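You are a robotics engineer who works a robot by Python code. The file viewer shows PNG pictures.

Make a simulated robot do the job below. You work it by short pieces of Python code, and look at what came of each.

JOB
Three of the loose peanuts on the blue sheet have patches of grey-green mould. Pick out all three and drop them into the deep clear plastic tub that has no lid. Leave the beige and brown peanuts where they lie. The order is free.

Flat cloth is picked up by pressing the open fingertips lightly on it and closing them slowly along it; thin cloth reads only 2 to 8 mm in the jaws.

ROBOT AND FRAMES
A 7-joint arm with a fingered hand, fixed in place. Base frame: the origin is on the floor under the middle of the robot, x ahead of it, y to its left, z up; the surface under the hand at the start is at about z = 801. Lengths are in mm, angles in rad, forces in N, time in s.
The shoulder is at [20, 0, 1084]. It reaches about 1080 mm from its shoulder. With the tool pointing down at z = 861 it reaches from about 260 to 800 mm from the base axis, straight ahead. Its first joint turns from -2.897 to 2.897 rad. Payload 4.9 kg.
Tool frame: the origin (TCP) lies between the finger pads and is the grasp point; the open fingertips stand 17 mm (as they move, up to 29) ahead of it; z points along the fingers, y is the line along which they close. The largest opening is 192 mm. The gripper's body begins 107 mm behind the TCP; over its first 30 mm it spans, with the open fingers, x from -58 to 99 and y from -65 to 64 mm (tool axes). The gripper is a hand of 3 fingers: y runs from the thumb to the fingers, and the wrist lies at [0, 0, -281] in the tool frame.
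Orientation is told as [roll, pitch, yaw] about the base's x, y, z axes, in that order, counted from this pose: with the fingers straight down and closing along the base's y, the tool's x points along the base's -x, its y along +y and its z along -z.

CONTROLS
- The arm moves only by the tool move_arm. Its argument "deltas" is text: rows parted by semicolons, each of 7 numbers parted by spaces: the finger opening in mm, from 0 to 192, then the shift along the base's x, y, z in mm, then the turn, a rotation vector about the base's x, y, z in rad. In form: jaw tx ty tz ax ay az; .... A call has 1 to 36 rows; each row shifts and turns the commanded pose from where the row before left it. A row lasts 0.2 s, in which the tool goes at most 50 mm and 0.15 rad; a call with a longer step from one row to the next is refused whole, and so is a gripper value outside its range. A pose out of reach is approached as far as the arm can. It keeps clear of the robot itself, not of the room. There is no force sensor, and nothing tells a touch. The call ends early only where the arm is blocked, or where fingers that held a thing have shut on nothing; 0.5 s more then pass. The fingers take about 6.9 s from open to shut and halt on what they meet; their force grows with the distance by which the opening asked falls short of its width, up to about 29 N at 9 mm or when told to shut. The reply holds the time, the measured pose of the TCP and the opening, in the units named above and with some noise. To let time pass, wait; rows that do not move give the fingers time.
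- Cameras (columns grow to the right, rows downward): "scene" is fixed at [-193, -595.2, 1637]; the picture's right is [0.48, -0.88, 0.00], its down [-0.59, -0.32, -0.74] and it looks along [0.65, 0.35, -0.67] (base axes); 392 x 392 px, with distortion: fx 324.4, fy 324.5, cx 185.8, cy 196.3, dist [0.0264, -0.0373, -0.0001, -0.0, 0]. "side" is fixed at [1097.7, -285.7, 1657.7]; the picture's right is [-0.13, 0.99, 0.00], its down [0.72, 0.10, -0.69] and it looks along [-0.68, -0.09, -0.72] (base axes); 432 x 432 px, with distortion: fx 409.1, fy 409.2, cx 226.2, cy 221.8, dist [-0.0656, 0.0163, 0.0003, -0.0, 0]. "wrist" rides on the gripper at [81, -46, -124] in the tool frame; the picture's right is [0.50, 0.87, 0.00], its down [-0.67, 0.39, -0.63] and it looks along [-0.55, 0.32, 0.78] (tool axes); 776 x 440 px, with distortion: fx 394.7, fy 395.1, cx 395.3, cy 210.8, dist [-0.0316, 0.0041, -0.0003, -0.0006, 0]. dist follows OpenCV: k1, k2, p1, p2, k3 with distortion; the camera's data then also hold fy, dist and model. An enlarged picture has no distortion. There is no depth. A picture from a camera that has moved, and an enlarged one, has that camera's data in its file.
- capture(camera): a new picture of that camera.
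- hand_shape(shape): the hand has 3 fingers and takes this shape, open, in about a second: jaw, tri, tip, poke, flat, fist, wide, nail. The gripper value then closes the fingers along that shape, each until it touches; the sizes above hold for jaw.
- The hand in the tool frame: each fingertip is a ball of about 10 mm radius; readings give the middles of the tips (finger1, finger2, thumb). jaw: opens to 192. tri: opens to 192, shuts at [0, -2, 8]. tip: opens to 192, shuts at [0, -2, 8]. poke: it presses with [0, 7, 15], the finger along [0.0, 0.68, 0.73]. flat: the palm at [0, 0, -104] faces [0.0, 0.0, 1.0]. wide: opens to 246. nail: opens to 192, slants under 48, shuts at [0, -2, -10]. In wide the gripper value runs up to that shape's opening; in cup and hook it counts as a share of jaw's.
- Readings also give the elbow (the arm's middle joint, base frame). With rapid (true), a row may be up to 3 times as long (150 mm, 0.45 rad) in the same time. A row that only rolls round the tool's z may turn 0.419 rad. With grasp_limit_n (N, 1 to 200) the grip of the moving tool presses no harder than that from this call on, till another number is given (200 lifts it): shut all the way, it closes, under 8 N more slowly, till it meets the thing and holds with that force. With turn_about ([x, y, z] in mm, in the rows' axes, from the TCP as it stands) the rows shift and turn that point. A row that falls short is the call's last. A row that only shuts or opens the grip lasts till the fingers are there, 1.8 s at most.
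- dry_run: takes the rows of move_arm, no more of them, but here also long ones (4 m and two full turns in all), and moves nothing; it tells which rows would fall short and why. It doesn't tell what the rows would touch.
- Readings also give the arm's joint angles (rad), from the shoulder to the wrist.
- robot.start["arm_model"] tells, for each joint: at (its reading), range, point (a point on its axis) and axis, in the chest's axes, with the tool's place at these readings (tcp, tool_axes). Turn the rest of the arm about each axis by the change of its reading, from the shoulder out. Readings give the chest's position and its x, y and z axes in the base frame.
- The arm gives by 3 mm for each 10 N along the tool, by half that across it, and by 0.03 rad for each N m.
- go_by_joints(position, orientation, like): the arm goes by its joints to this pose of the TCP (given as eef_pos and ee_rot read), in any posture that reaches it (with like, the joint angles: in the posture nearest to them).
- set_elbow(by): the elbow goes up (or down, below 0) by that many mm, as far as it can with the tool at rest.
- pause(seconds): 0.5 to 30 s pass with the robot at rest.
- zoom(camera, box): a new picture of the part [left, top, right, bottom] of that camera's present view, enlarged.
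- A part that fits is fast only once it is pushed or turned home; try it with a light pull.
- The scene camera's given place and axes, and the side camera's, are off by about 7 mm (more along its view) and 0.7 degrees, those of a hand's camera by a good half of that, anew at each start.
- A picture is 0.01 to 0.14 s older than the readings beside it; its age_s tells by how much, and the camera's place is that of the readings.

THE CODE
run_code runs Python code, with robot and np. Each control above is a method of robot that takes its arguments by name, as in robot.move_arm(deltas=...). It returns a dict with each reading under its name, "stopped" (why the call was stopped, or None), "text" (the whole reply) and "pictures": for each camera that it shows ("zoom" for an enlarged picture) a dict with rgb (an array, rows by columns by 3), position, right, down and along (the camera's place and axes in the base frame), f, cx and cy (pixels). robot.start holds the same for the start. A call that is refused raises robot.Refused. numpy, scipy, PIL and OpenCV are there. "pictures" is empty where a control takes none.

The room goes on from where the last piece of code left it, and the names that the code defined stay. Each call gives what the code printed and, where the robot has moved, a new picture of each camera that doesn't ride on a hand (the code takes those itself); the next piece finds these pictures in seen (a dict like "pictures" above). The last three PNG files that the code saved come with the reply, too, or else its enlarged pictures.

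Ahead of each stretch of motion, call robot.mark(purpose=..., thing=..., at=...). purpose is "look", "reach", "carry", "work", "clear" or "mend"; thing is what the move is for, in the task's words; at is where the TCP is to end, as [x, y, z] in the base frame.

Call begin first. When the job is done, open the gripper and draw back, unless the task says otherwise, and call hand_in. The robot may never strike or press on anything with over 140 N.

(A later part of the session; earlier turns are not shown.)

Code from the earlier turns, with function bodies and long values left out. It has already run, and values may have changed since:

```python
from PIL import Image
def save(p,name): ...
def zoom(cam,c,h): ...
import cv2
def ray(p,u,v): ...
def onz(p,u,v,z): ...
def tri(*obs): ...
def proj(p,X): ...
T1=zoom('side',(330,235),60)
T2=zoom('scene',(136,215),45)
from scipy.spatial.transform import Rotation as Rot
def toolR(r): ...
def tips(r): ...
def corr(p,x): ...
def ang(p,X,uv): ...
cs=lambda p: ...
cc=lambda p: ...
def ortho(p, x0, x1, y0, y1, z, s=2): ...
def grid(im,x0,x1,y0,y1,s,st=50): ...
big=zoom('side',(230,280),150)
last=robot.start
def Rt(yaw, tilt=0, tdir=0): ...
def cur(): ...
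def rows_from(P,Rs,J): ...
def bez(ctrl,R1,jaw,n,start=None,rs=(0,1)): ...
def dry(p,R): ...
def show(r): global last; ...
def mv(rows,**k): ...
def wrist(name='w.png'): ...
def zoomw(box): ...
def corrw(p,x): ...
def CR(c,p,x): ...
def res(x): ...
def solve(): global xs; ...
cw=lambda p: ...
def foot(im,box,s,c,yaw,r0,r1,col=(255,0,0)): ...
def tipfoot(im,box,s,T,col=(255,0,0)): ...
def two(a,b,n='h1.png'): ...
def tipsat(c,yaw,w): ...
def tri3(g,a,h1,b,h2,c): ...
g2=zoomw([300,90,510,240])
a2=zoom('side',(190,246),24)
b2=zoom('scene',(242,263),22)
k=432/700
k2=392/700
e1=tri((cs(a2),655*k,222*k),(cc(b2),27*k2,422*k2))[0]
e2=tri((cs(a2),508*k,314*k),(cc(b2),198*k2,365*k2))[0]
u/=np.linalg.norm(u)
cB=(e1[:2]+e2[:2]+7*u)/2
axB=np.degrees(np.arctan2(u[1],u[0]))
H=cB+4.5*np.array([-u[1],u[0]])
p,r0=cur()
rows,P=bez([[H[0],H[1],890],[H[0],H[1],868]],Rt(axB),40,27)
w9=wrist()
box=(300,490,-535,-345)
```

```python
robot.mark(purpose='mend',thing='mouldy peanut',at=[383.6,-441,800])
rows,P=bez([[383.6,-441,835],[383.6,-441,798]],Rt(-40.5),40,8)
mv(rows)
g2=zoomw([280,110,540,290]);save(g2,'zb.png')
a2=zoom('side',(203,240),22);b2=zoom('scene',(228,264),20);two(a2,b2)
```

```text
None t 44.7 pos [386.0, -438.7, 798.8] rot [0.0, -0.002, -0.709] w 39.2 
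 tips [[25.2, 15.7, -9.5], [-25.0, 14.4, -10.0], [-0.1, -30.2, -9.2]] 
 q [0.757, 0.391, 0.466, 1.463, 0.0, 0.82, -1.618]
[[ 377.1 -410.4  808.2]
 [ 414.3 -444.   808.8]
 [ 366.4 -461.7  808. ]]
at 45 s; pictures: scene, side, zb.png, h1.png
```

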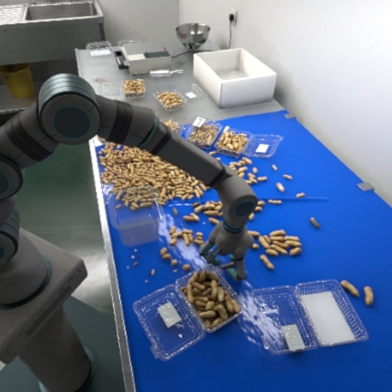

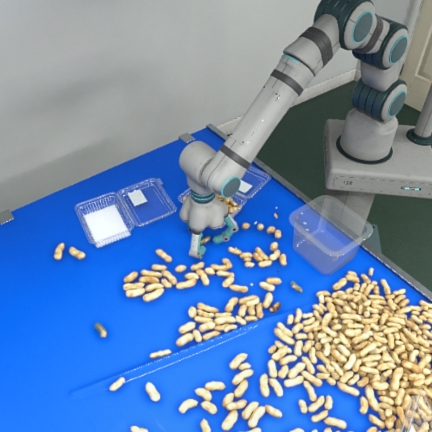

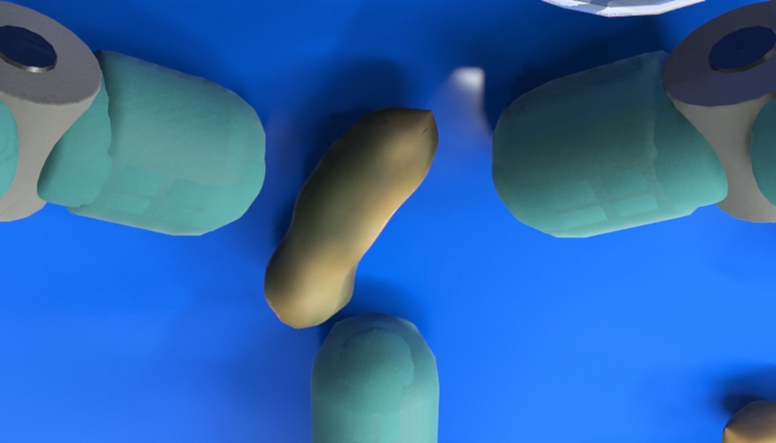

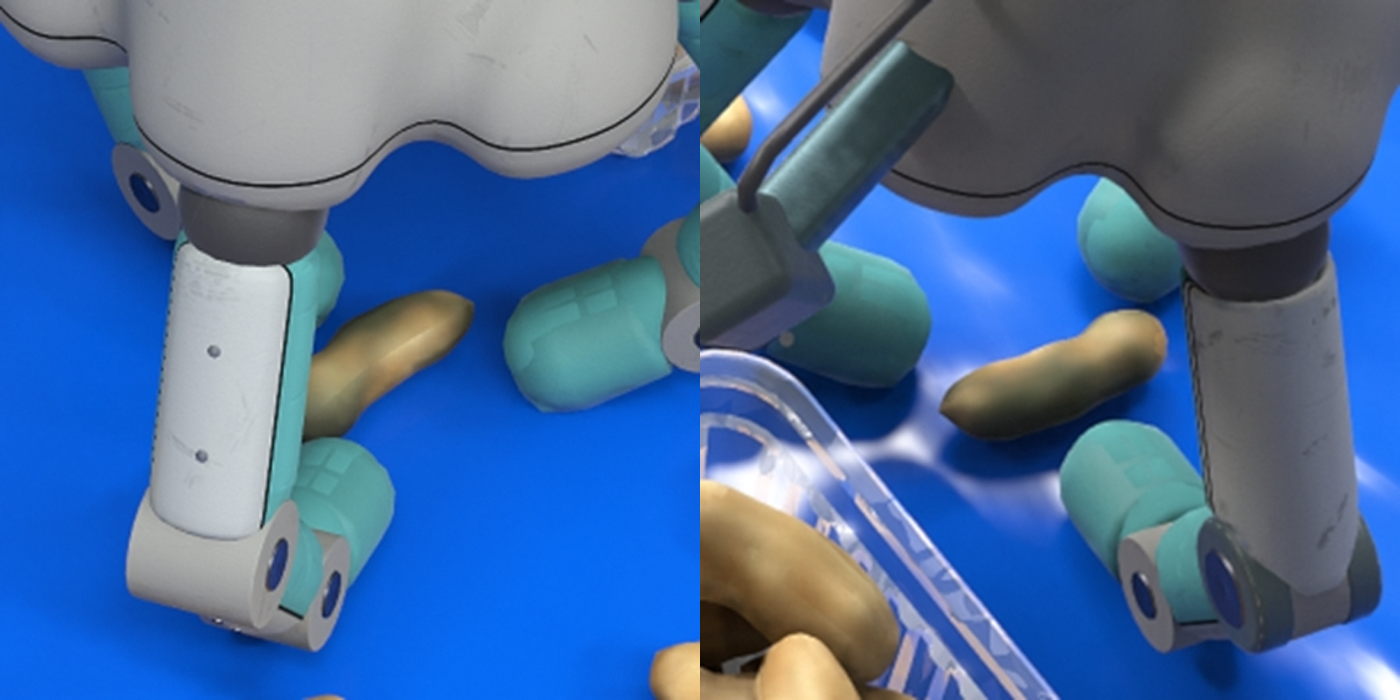

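```python
print('point',tri3(g2,(431,111),a2,(475,304),b2,(940,408)))
print('f1',tri3(g2,(562,168),a2,(563,350),b2,(877,325)))
print('f2',tri3(g2,(375,375),a2,(335,497),b2,(1133,247)))
print('lobe',tri((cw(g2),309,285),(cc(b2),(1127-700)*k2,348*k2)))
print('thumb',tri((cw(g2),196,167),(cc(b2),(1118-700)*k2,475*k2)))
print('point',tri((cw(g2),431,111),(cc(b2),240*k2,408*k2)))
```

```text
point (array([ 365.3, -427.7,  809.7]), array([1. , 0.1, 1. ]))
f1 (array([ 375.5, -411. ,  811.6]), array([0.3, 0.5, 0.2]))
f2 (array([ 412.7, -444. ,  811.1]), array([0.3, 0.1, 0.2]))
lobe (array([ 392.5, -451. ,  810. ]), [np.float64(0.5051015132383087), np.float64(0.5051015132383398)])
thumb (array([ 363.9, -460.3,  815.6]), [np.float64(0.4702071003155888), np.float64(0.4702071003154137)])
point (array([ 362.4, -428.1,  814.2]), [np.float64(0.8537940845751381), np.float64(0.8537940845750966)])
at 45 s; pictures: none, as the robot has not moved
```

```python
mv('40 -1 -1 -4 0 0 0')
g3=zoomw([280,110,540,290]);save(g3,'zb.png')
a3=zoom('side',(203,240),22);b3=zoom('scene',(228,264),20);two(a3,b3)
```

```text
None t 45.3 pos [384.7, -440.4, 798.4] rot [0.0, -0.004, -0.709] w 40.6 
 tips [[25.2, 14.7, -11.3], [-24.8, 15.5, -11.0], [0.8, -28.9, -11.3]] 
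 q [0.759, 0.393, 0.466, 1.461, 0.0, 0.817, -1.62]
[[ 375.1 -412.8  809.6]
 [ 413.6 -444.8  809.5]
 [ 365.2 -461.8  809.7]]
at 45 s; pictures: scene, side, zb.png, h1.png
```

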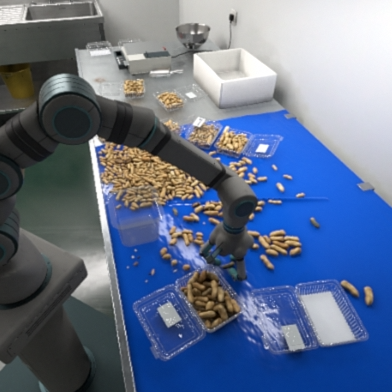

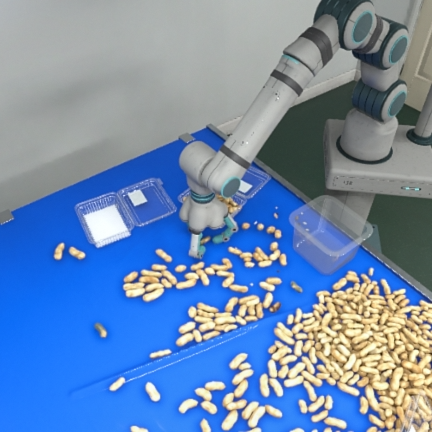

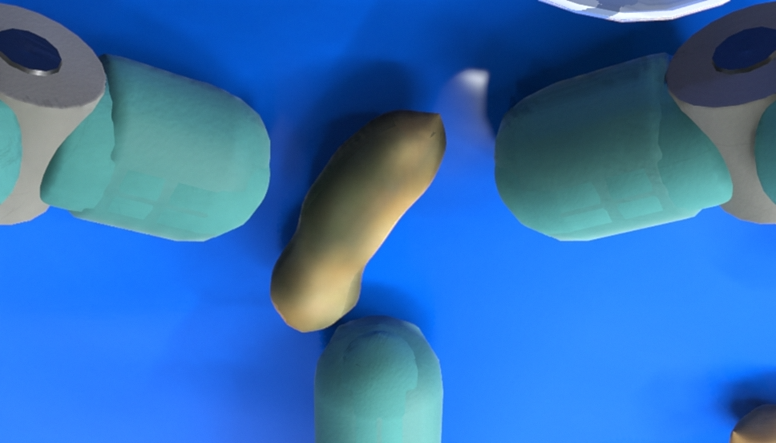

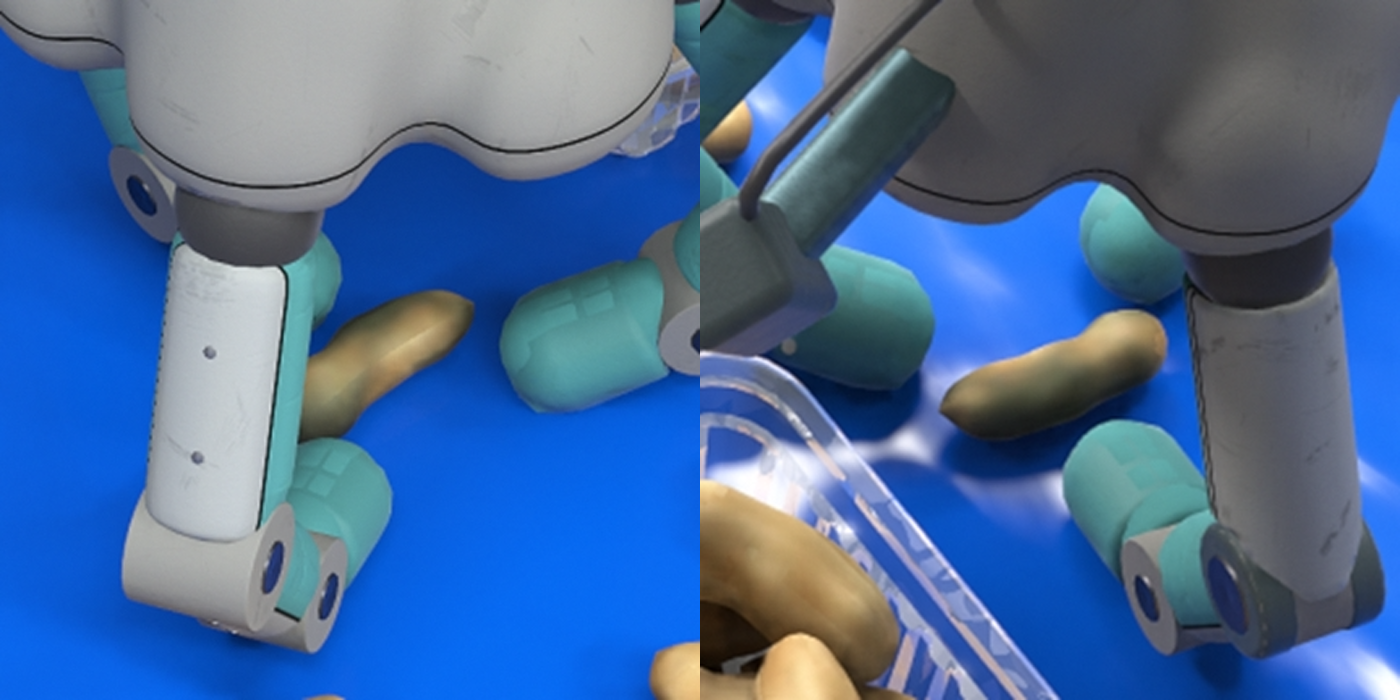

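```python
mv('0 0 0 0 0 0 0',grasp_limit_n=4)
g0=zoomw([310,130,500,260]);save(g0,'zb.png')
a3=zoom('side',(203,240),14);b3=zoom('scene',(228,264),13);two(a3,b3)
```

```text
None t 46.8 pos [386.5, -441.0, 798.5] rot [0.002, -0.008, -0.712] w 23.2 
 tips [[15.8, 9.2, -12.3], [-16.0, 10.0, -11.5], [0.1, -19.5, -11.4]] 
 q [0.761, 0.394, 0.468, 1.461, 0.0, 0.812, -1.621]
[[ 380.5 -423.7  810.7]
 [ 405.1 -443.8  810.1]
 [ 373.6 -455.7  809.9]]
at 47 s; pictures: scene, side, zb.png, h1.png
```

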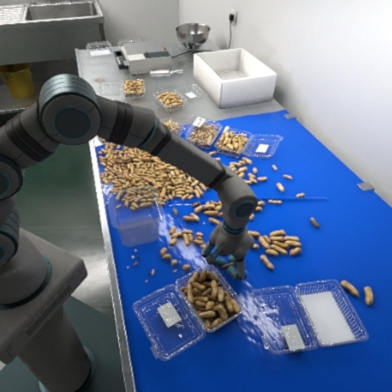

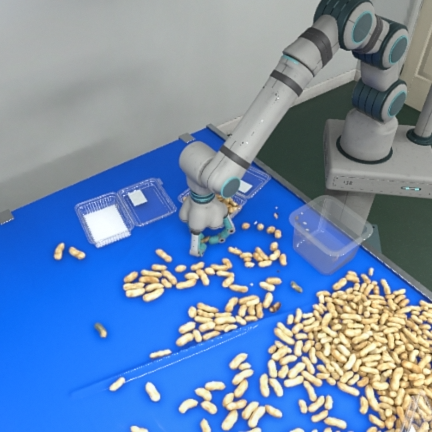

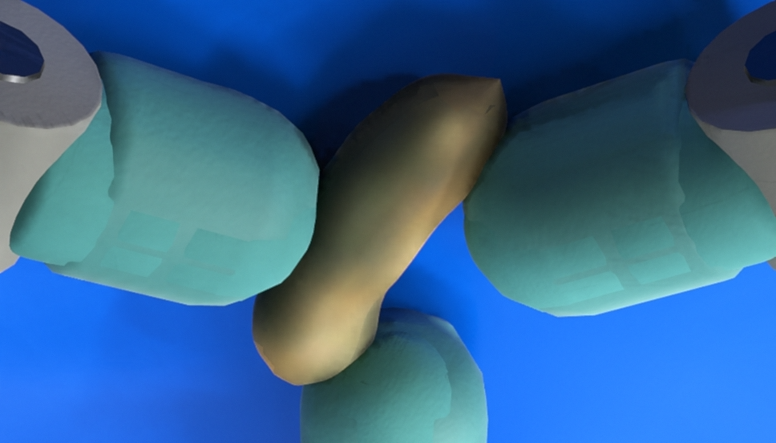

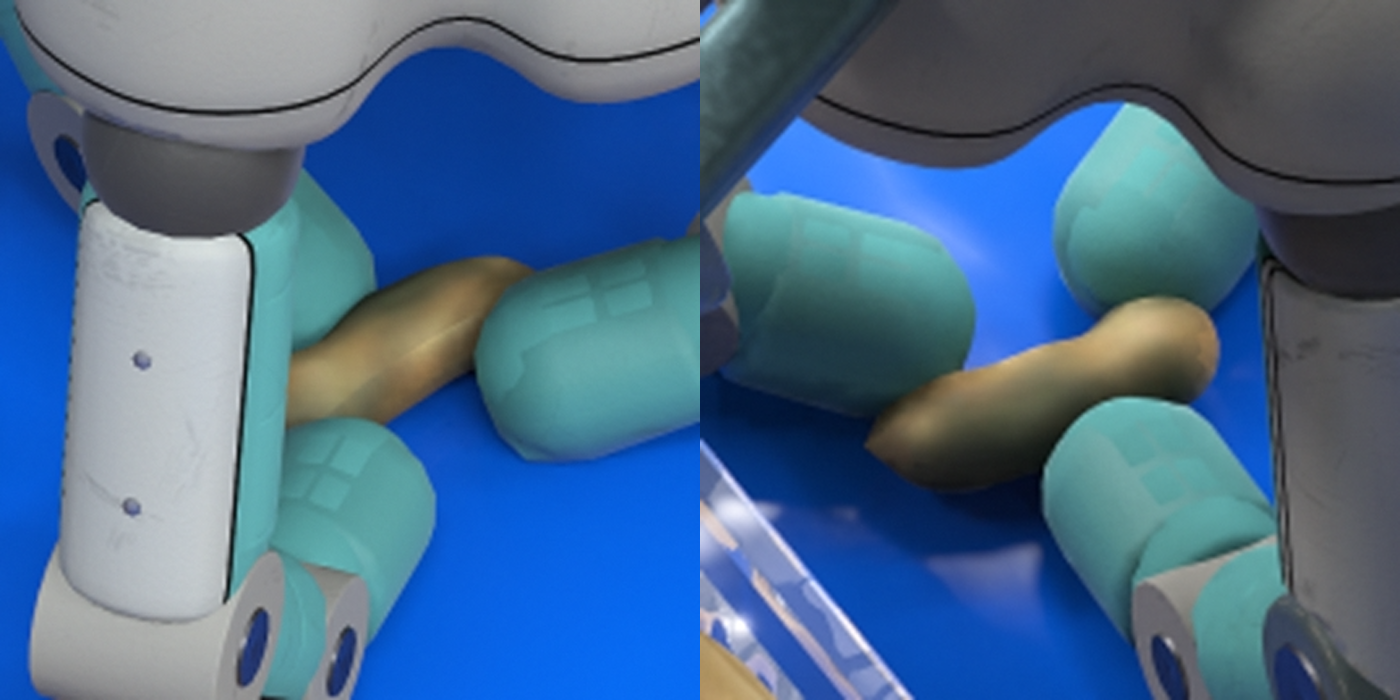

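```python
robot.mark(purpose='carry',thing='mouldy peanut',at=[372,-120,922])
mv('0 0 0 6 0 0 0; 0 0 0 8 0 0 0; 0 0 0 8 0 0 0')
g1=zoomw([310,130,500,260])
if not last['stopped']: show(robot.pause(seconds=1.5))
g2=zoomw([310,130,500,260])
Image.fromarray(np.vstack([g1['rgb'],g2['rgb']])).save('zb.png')
a3=zoom('side',(203,235),14);b3=zoom('scene',(229,260),13);two(a3,b3)
```

```text
None t 47.9 pos [384.1, -440.3, 816.2] rot [0.001, -0.003, -0.71] w 20.3 
 tips [[16.5, 9.9, -11.2], [-16.5, 10.0, -10.6], [0.8, -20.0, -11.1]] 
 q [0.761, 0.365, 0.456, 1.471, 0.002, 0.846, -1.623]
[[ 378.  -422.   827.4]
 [ 403.1 -443.5  826.9]
 [ 370.4 -454.9  827.3]]
None t 49.4 pos [383.3, -440.9, 817.1] rot [0.001, -0.001, -0.71] w 20.3 
 tips [[16.5, 9.9, -11.2], [-16.5, 10.0, -10.6], [0.8, -20.0, -11.1]] 
 q [0.761, 0.365, 0.457, 1.473, 0.002, 0.846, -1.621]
[[ 377.2 -422.6  828.3]
 [ 402.3 -444.1  827.7]
 [ 369.6 -455.5  828.2]]
at 49 s; pictures: scene, side, zb.png, h1.png
```

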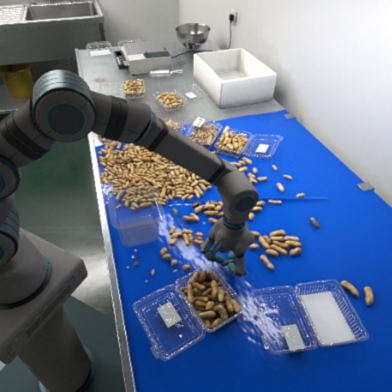

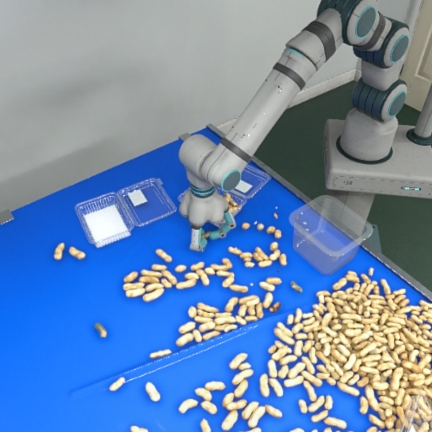

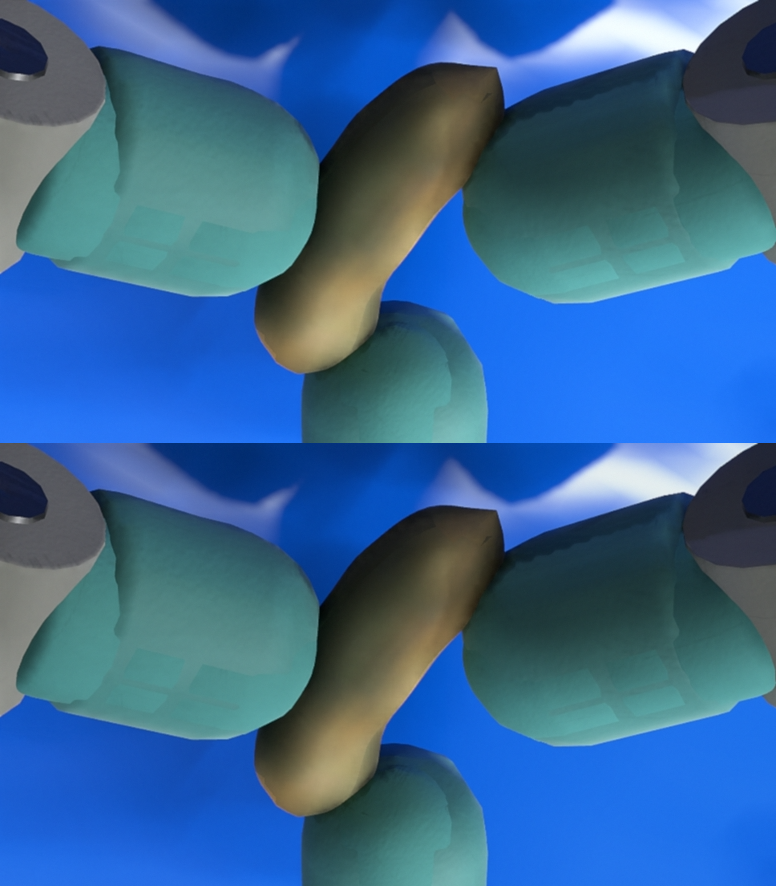

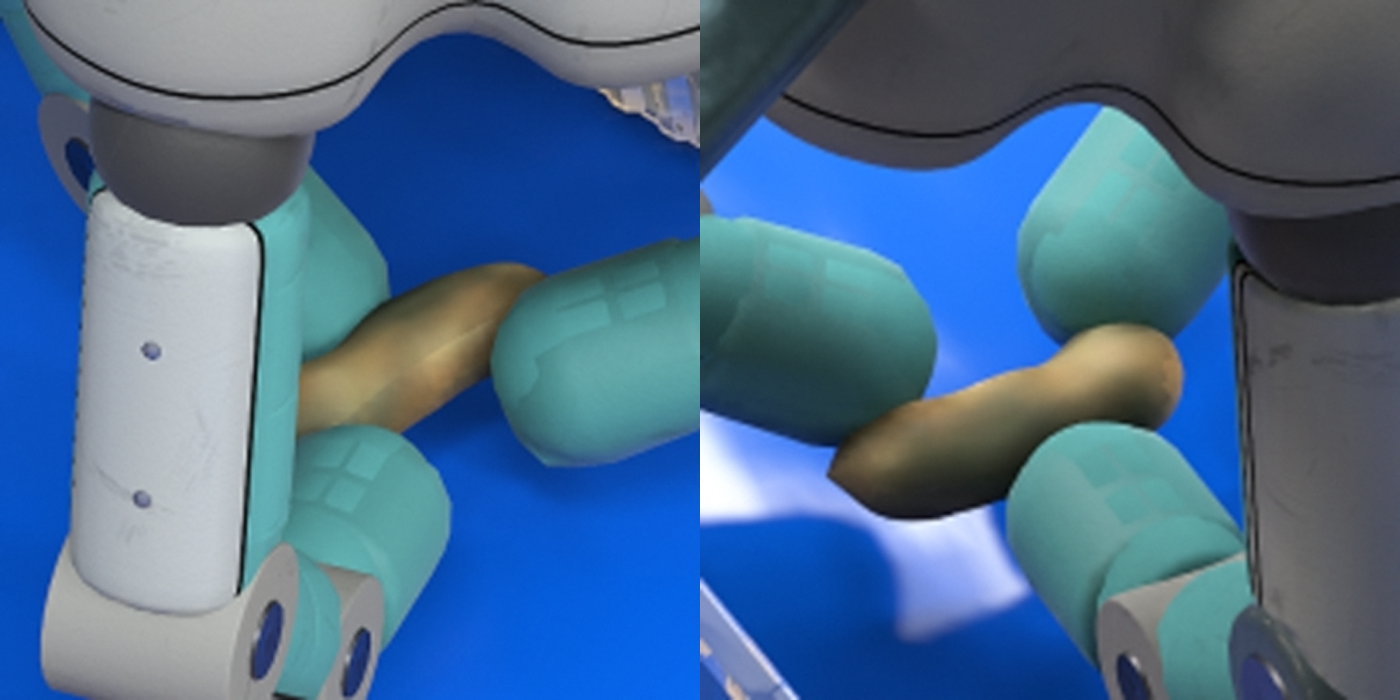

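```python
p,r0=cur()
rows,P=bez([[386,-441,1010],[374,-150,1020],[373,-120,922]],r0,0,22)
mv(rows)
w10=wrist()
a3=zoom('side',(330,215),60);b3=zoom('scene',(136,200),50);two(a3,b3)
```

```text
None t 54.2 pos [373.0, -119.7, 921.1] rot [0.001, -0.001, -0.71] w 20.6 
 tips [[17.3, 10.5, -10.7], [-15.4, 10.0, -11.2], [0.8, -20.0, -11.1]] 
 q [0.143, -0.319, 0.464, 2.084, 0.0, 0.911, -1.002]
[[ 366.7 -100.5  931.8]
 [ 391.2 -122.2  932.3]
 [ 359.3 -134.3  932.2]]
at 54 s; pictures: scene, side, w.png, h1.png
```

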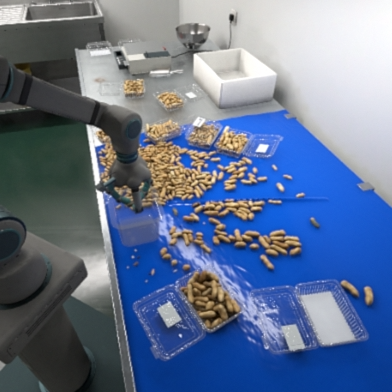

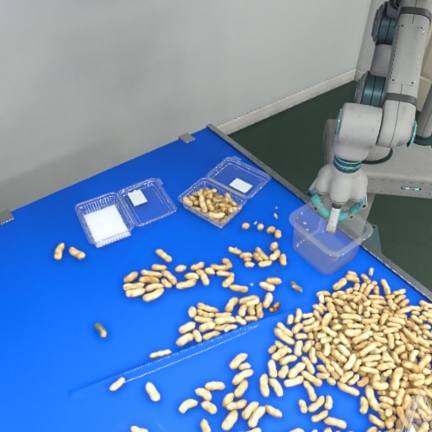

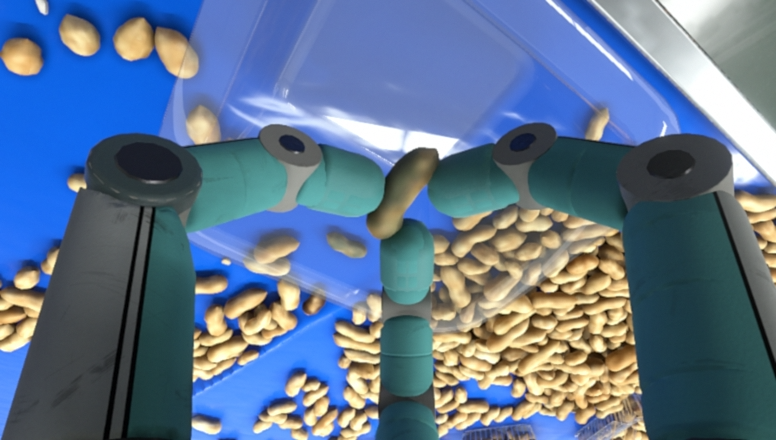

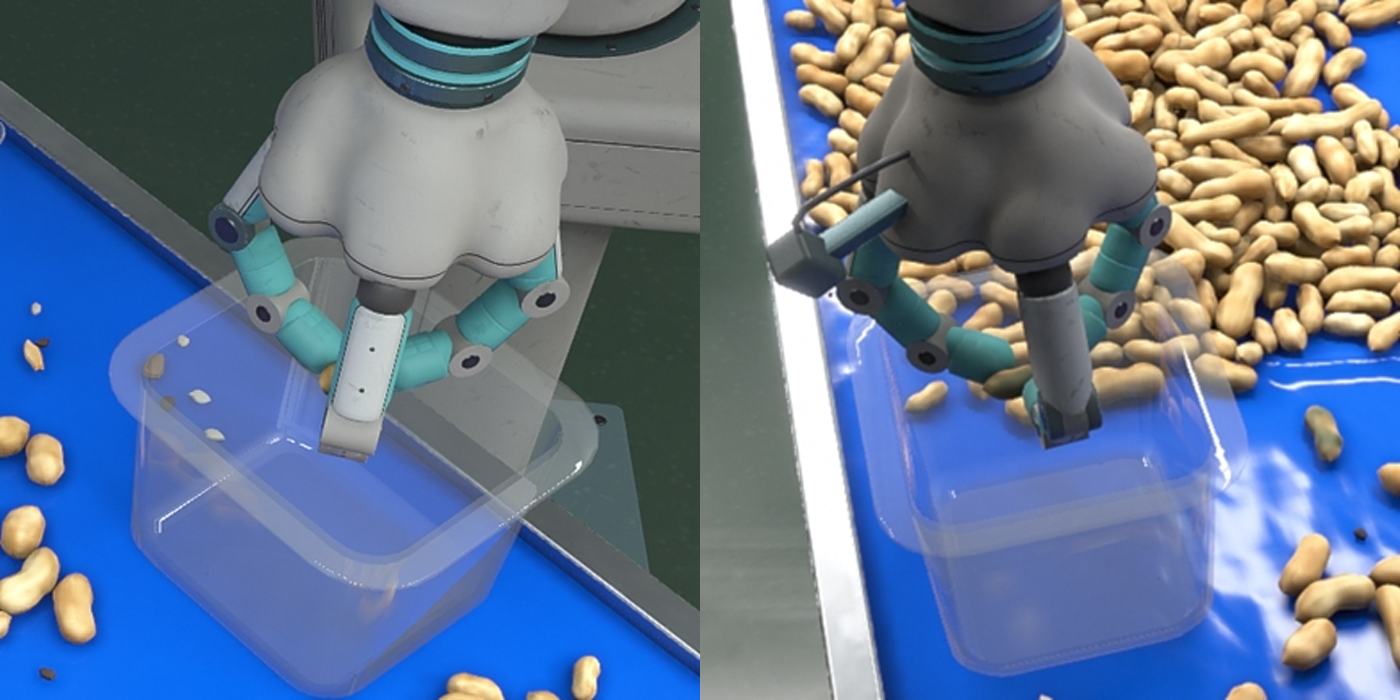

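```python
robot.mark(purpose='clear',thing='mouldy peanut',at=[373,-120,921])
mv('38 0 0 0 0 0 0')
w11=wrist()
sC=zoom('side',(296,280),60);cC=zoom('scene',(172,205),48)
box=(380,620,-310,-70)
ims=[]
for p in [cs(sC),cc(cC)]:
    im=grid(ortho(p,*box,810,3),*box,3)
    ims.append(foot(im,box,3,np.array([497,-186.]),41,19,65))
Image.fromarray(np.hstack(ims)).save('o.png')
hs=zoom('side',(338,195),40);hc=zoom('scene',(128,180),36);two(hs,hc);rH=last
```

```text
None t 55.3 pos [373.0, -119.6, 920.8] rot [0.001, -0.001, -0.71] w 37.2 
 tips [[25.1, 13.9, -11.6], [-25.1, 14.8, -10.6], [0.1, -28.3, -10.2]] 
 q [0.143, -0.319, 0.464, 2.084, 0.0, 0.909, -1.002]
[[ 363.   -92.7  932.4]
 [ 401.7 -124.7  931.4]
 [ 354.5 -141.   931. ]]
at 55 s; pictures: scene, side, w.png, o.png, h1.png
```

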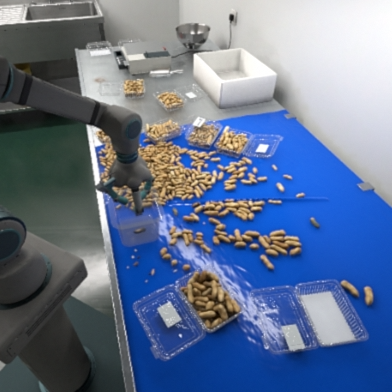

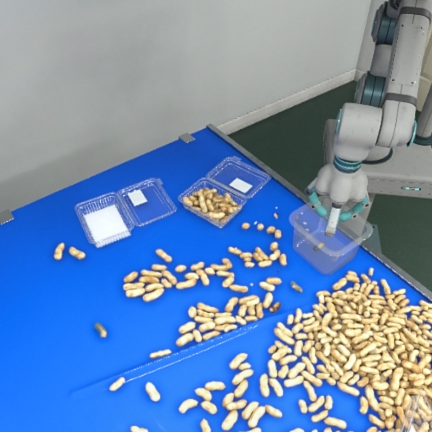

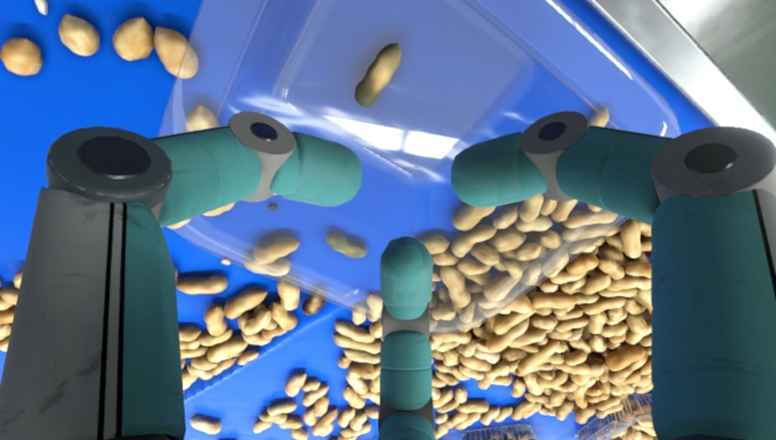

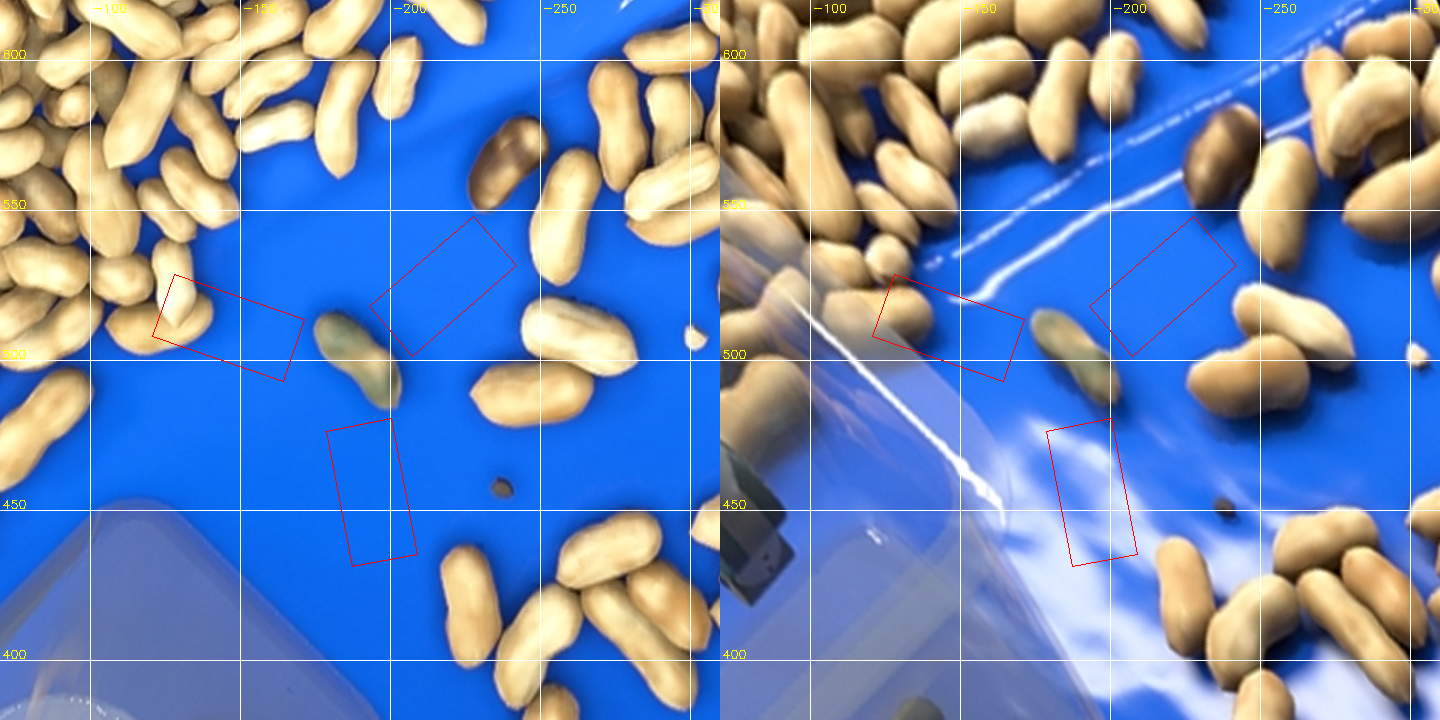

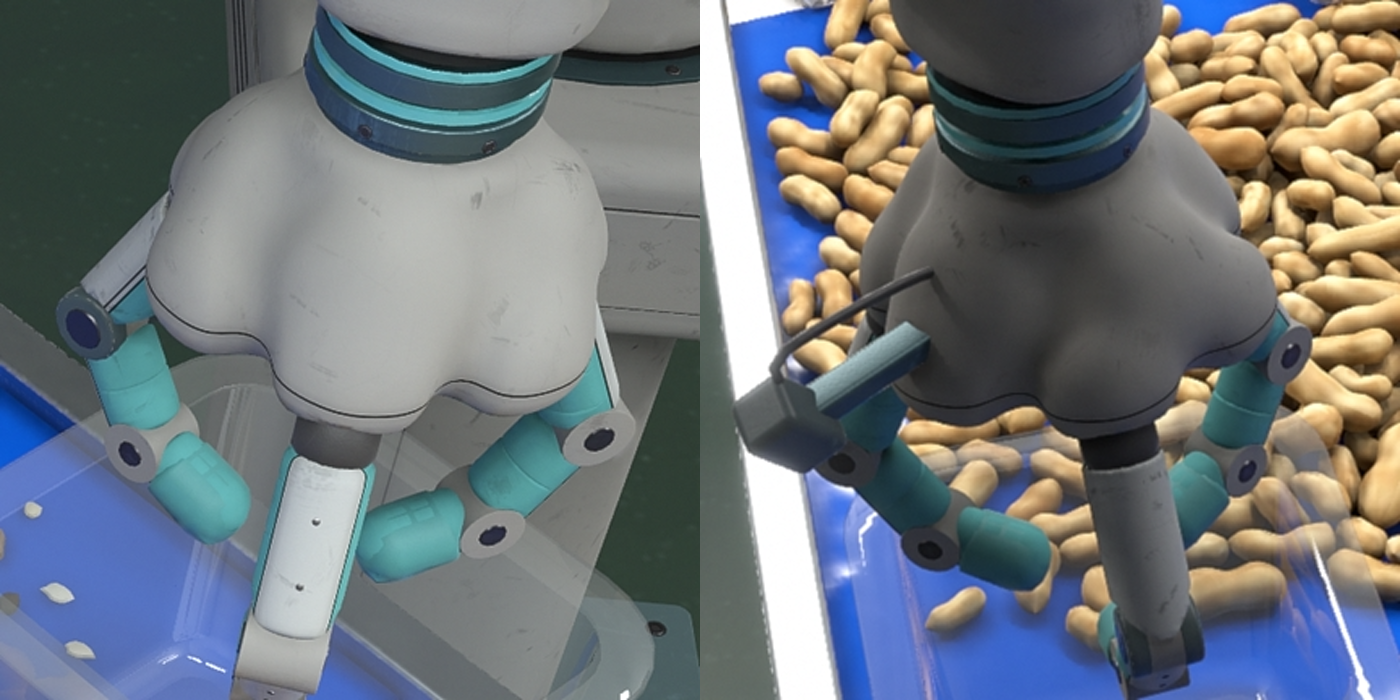

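```python
box=(283,463,-210,-30)
ims=[]
for p in [cs(hs),cc(hc)]:
    im=grid(ortho(p,*box,921+113,4),*box,4,st=20)
    for rr in [45,55,65]: cv2.circle(im,(360,360),rr*4,(255,128,0),1)
    ims.append(foot(im,box,4,np.array([373,-120.]),-40.7,19,88))
Image.fromarray(np.hstack(ims)).save('o.png')
box=(380,500,-230,-70)
Image.fromarray(np.hstack([grid(ortho(p,*box,917,3),*box,3,st=20) for p in [cs(T1),cc(T2),cw(w11)]])).save('o2.png')
```

```text
at 55 s; pictures: o.png, o2.png
```

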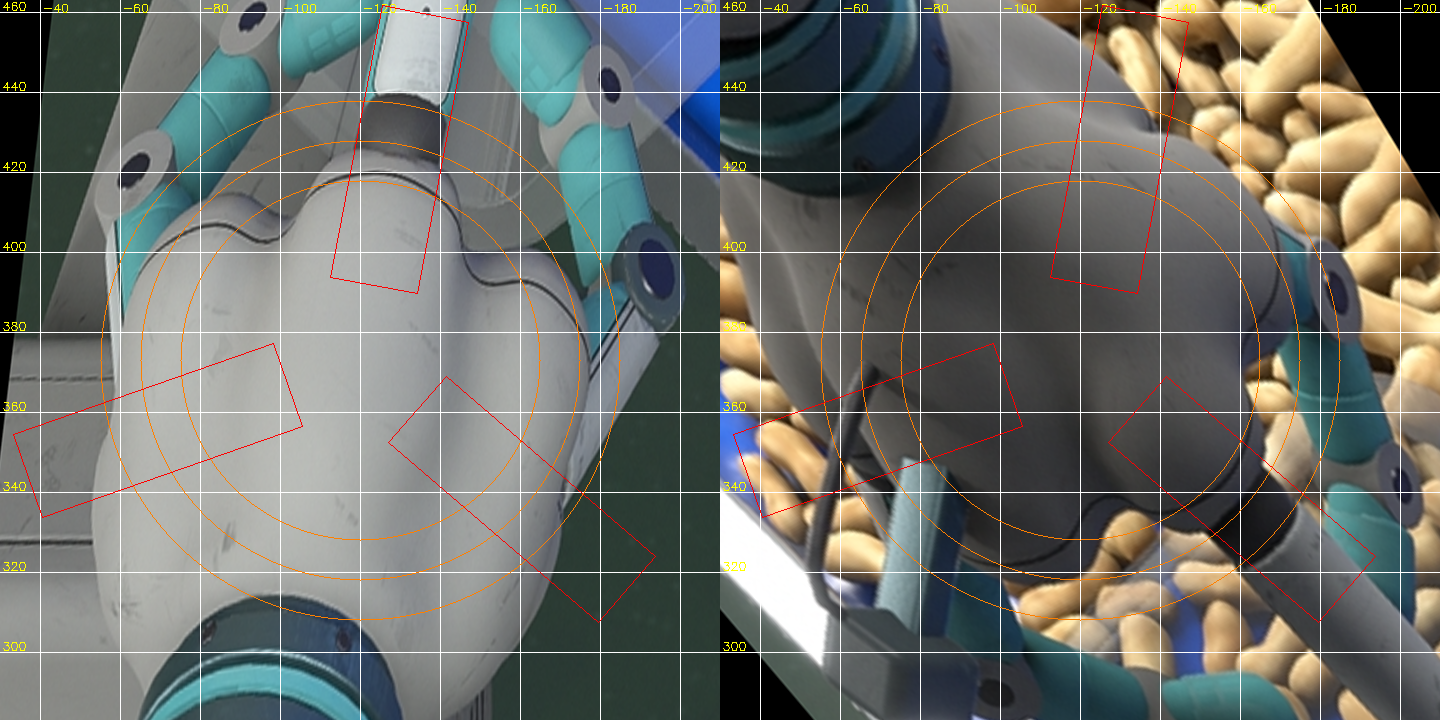

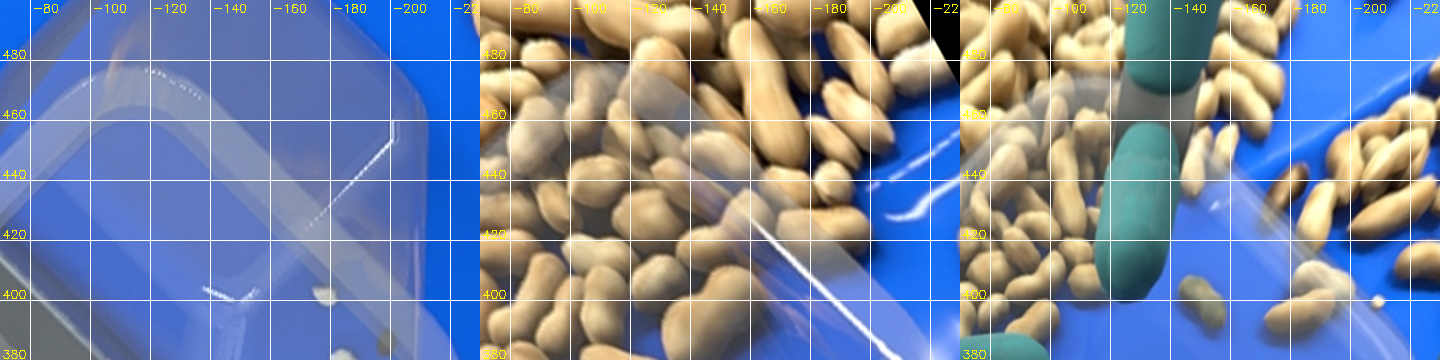

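```python
sO=zoom('side',(308,293),24);cO=zoom('scene',(172,205),18);two(sO,cO)
def segpts(a,b,n=7): return [np.array(a,float)+(np.array(b,float)-a)*t for t in np.linspace(0,1,n)]
ZT=800.
OB={'O1':((511,-112,8.5),(516,-132,8.5),8.5),'O2':((526,-127,17),(545,-127,8),7),'O3':((552,-142,8),(564,-131,8),8),'O4':((568,-182,7),(595,-188,7),7.5),
'D':((558,-233,8.5),(573,-244,8.5),8.5),'O5':((536,-255,9),(563,-261,9),9.5),'O6':((515,-252,9),(505,-272,9),9),'O7':((490,-236,9.5),(494,-258,9.5),10),'O8':((432,-224,8.5),(408,-227,8.5),8.5),
'C':((490.5,-197.5,7),(510,-180.5,7),7)}
OP={k:(np.array(segpts(a,b))+[0,0,ZT],r) for k,(a,b,r) in OB.items()}
def rrect(h1,h2,rc,n=160):
    out=[]
    for t in np.linspace(0,2*np.pi,n,endpoint=False):
        d=np.array([np.cos(t),np.sin(t)]);lo,hi=0,200
        for _ in range(25):
            m=(lo+hi)/2;q=np.abs(d*m)-[h1-rc,h2-rc]
            if np.linalg.norm(np.maximum(q,0))+min(q.max(),0)<rc: lo=m
            else: hi=m
        out.append(d*lo)
    a=np.radians(46.5);return np.array(out)@np.array([[np.cos(a),np.sin(a)],[-np.sin(a),np.cos(a)]])+[373,-120]
TUB=np.vstack([np.c_[rrect(83,83.5,32),np.full(160,917.)]]+[np.c_[rrect(h,h,20),np.full(160,z)] for z,h in [(905,71),(885,69.5),(865,68),(850,67),(835,66),(820,64)]])
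def dseg(P,a,b):
    a=np.array(a,float);b=np.array(b,float);t=np.clip((P-a)@(b-a)/((b-a)@(b-a)),0,1);return np.linalg.norm(P-a-t[:,None]*(b-a),axis=1)
def dcyl(Q,c,rad,hw):
    q=np.stack([np.hypot(Q[:,0]-c[0],Q[:,2]-c[1])-rad,np.abs(Q[:,1])-hw],1);return np.linalg.norm(np.maximum(q,0),axis=1)+np.minimum(q.max(1),0)
def hand_d(P,pos,R,w):
    L=R.inv().apply(P-pos);r=9.7+w/2;ds=[]
    for a in np.radians([150,30,-90]):
        Q=np.stack([L[:,0]*np.cos(a)+L[:,1]*np.sin(a),-L[:,0]*np.sin(a)+L[:,1]*np.cos(a),L[:,2]],1)
        k1=(r+26,20);k2=(79-(30-r)*.8,56-(30-r)*.15)
        ds.append(np.min([dseg(Q,(r,0,10.3),(k1[0]-8,0,17))-10.2,dcyl(Q,k1,10.5,10.5),dseg(Q,(k1[0],0,20),(k2[0],0,k2[1]))-10.5,dcyl(Q,k2,12,12.5),dseg(Q,(k2[0],0,k2[1]),(40,0,112))-13],0))
    dp=np.min([np.hypot(L[:,0]-rr*np.cos(np.radians(a)),L[:,1]-rr*np.sin(np.radians(a)))-22 for a,rr in [(90,42),(210,42),(330,42),(30,39),(150,39),(270,39)]],0)
    q=np.stack([dp+5,110-L[:,2]],1);dp=np.linalg.norm(np.maximum(q,0),axis=1)+np.minimum(q.max(1),0)-5
    return np.min(ds,0),dp
def clear(pos,R,w):
    pos=np.array(pos,float);o={k:round(float(hand_d(P,pos,R,w)[0].min()-r),1) for k,(P,r) in OP.items()}
    f,pl=hand_d(TUB,pos,R,w);o['tubF']=round(float(f.min()),1);o['tubP']=round(float(pl.min()),1)
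    return {k:v for k,v in o.items() if v<8}
for sd in [-45,-38,-30]:
  for t in [8,10]:
    print('in',sd,t,clear([497,-186,ZT+28*np.sin(np.radians(t))+1],Rt(sd+90,t,135),38))
for sd in [-45,-38,-30]:
  for Hh,t in [((505,-194),3),((507,-196),2),((509,-194),2),((509,-197),1)]:
    print('end',sd,Hh,t,clear([*Hh,ZT+20*np.sin(np.radians(t))-.5],Rt(sd+90,t,135),24))
```

```text
in -45 8 {'O1': 1.0, 'O2': -2.2, 'D': 2.2, 'O5': 5.5, 'C': 5.5, 'tubP': 5.1}
in -45 10 {'O1': 2.8, 'O2': -0.9, 'D': 1.5, 'O5': 5.0, 'C': 5.9}
in -38 8 {'O1': 1.0, 'O2': 2.5, 'D': 1.8, 'C': 4.1, 'tubP': 5.3}
in -38 10 {'O1': 2.8, 'O2': 3.0, 'D': 0.6, 'C': 4.5}
in -30 8 {'O1': 4.0, 'D': 2.2, 'C': 2.7, 'tubP': 6.0}
in -30 10 {'O1': 5.5, 'D': 1.5, 'C': 3.1}
end -45 (505, -194) 3 {'O1': 1.6, 'O2': 4.3, 'D': -0.1, 'O5': 4.0, 'C': -9.3, 'tubP': 5.2}
end -45 (507, -196) 2 {'O1': 2.1, 'O2': 4.8, 'D': -1.9, 'O5': 2.9, 'C': -10.1, 'tubP': 6.1}
end -45 (509, -194) 2 {'O1': 0.2, 'O2': 2.8, 'D': -1.9, 'O5': 5.2, 'C': -12.2, 'tubP': 6.2}
end -45 (509, -197) 1 {'O1': 1.8, 'O2': 4.6, 'D': -3.0, 'O5': 2.7, 'C': -10.6, 'tubP': 6.2}
end -38 (505, -194) 3 {'O1': 1.8, 'O2': 5.2, 'D': 0.4, 'C': -8.8, 'tubP': 5.4}
end -38 (507, -196) 2 {'O1': 2.5, 'O2': 6.0, 'D': -1.3, 'C': -10.2, 'tubP': 6.3}
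end -38 (509, -194) 2 {'O1': 0.8, 'O2': 3.7, 'D': -1.6, 'C': -10.9, 'tubP': 6.3}
end -38 (509, -197) 1 {'O1': 2.4, 'O2': 5.3, 'D': -2.5, 'O5': 7.9, 'C': -10.9, 'tubP': 6.4}
end -30 (505, -194) 3 {'O1': 1.2, 'O2': 7.1, 'D': 0.3, 'C': -7.6, 'tubP': 6.4}
end -30 (507, -196) 2 {'O1': 2.0, 'O2': 7.2, 'D': -1.5, 'O7': 6.1, 'C': -9.5, 'tubP': 7.2}
end -30 (509, -194) 2 {'O1': 0.5, 'O2': 4.5, 'D': -2.1, 'O7': 6.5, 'C': -8.7, 'tubP': 7.3}
end -30 (509, -197) 1 {'O1': 2.2, 'O2': 6.8, 'D': -2.7, 'O7': 4.5, 'C': -11.0, 'tubP': 7.4}
at 55 s; pictures: h1.png
```

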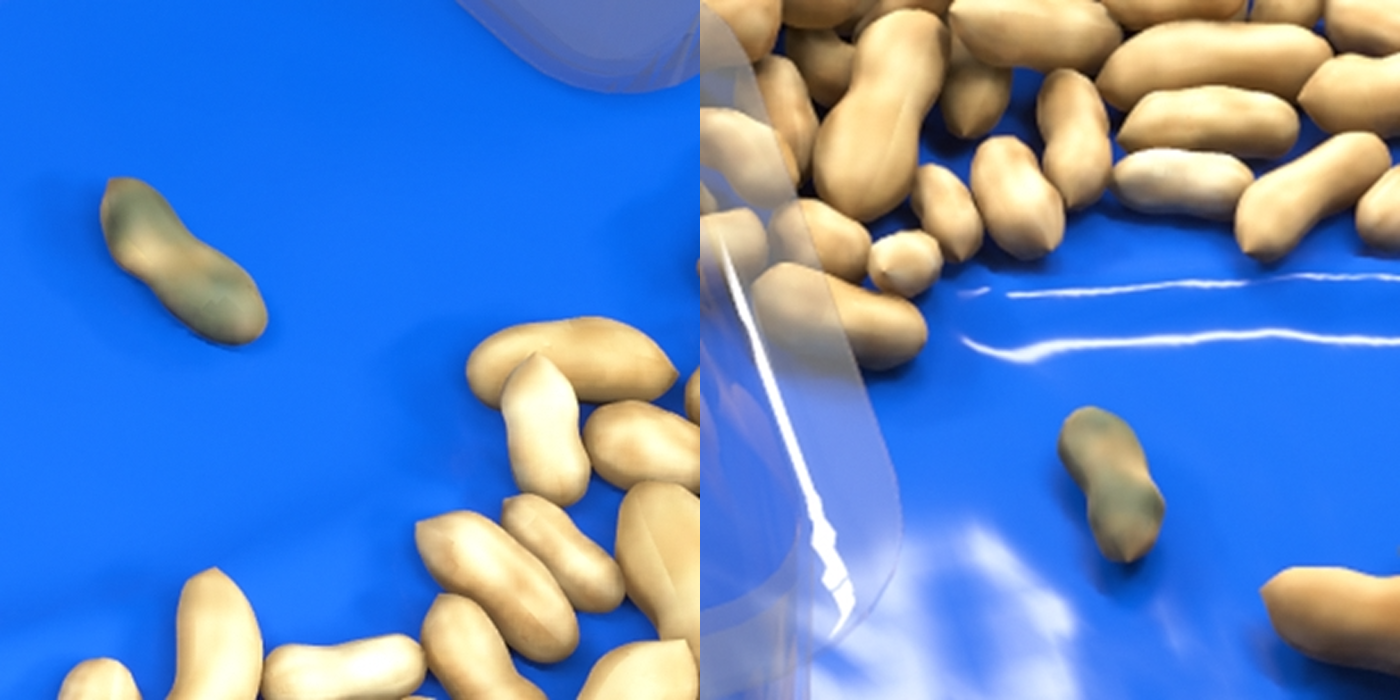

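```python
def bez2(ctrl,R1,jaw,n,start=None,rs=(0,1)):
    rows,P=bez(ctrl,R1,jaw,n,start,rs)
    R=(start or cur())[1];Rs=[R]
    for r in rows.split(';'):
        R=Rot.from_rotvec([float(x) for x in r.split()[4:]])*R;Rs.append(R)
    return rows,P,Rs
RC=Rt(59,8,135)
rows,P,Rs=bez2([[385,-128,965],[530,-215,990],[505,-194,848]],RC,38,22,rs=(0,.9))
for p,R in zip(P,Rs): print(p,clear(p,R,38))
d=robot.dry_run(deltas=rows+'; 38 -8 8 -43 0 0 0');print(d['text'])
for z in [838,828,818,810]:
    f=(z-805)/43;print(z,clear([497+8*f,-186-8*f,z],RC,38))
print(max(np.linalg.norm([float(x) for x in r.split()[4:]]) for r in rows.split(';')))
```

```text
[ 373.  -119.6  920.8] {}
[ 373.4 -119.9  922.2] {}
[ 375.  -121.   925.9] {}
[ 378.5 -123.2  931.2] {}
[ 384.2 -126.7  937.1] {}
[ 392.  -131.5  942.8] {}
[ 401.8 -137.5  947.9] {}
[ 413.2 -144.3  951.9] {}
[ 425.8 -151.9  954.5] {}
[ 439.4 -159.9  955.4] {}
[ 453.5 -168.2  954.1] {}
[ 467.4 -176.2  950.1] {}
[ 480.5 -183.6  943. ] {}
[ 491.5 -189.7  932.7] {}
[ 499.7 -194.   919.8] {}
[ 504.7 -196.3  905.9] {}
[ 507.2 -197.2  892.3] {}
[ 507.9 -197.1  879.8] {}
[ 507.6 -196.4  869. ] {}
[ 506.8 -195.6  860.2] {}
[ 505.9 -194.8  853.6] {}
[ 505.2 -194.2  849.4] {}
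[ 505. -194.  848.] {}
every row is in reach
fingertips at the last pose, as now bent (base frame): [[474.0, -201.0, 818.0], [499.0, -158.0, 819.0], [524.0, -202.0, 812.0]]
838 {}
828 {}
818 {}
810 {'O1': 7.7, 'D': 3.9, 'C': 5.2}
0.1317416411010581
at 55 s; pictures: scene, side
```

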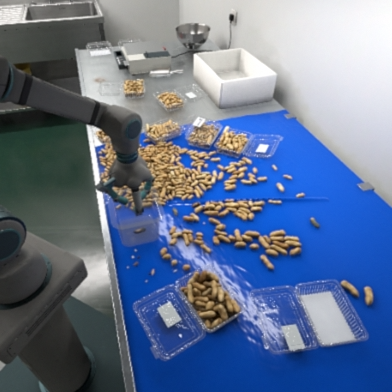

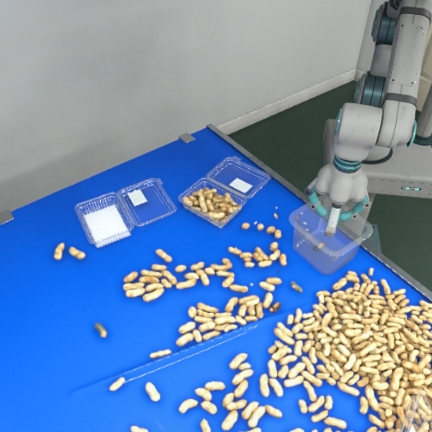

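```python
robot.mark(purpose='reach',thing='mouldy peanut',at=[497,-186,803])
mv(rows)
wC=wrist()
box=(420,590,-275,-105)
im=grid(ortho(cw(wC),*box,808,4.5),*box,4.5,st=20)
Image.fromarray(foot(im,box,4.5,np.array([497.5,-186.5]),59,19,65)).save('o.png')
hs=zoom('side',(305,255),55);hc=zoom('scene',(168,190),40);two(hs,hc)
```

```text
None t 60.0 pos [505.0, -193.2, 849.1] rot [0.134, -0.036, 1.028] w 37.3 
 tips [[25.1, 13.9, -11.6], [-25.1, 14.8, -10.6], [0.1, -28.3, -10.2]] 
 q [0.286, 0.291, 0.454, 1.499, 0.079, 1.019, -2.932]
[[ 481.3 -208.8  861.5]
 [ 506.4 -165.3  862.5]
 [ 530.  -208.7  855.4]]
at 60 s; pictures: scene, side, w.png, o.png, h1.png
```

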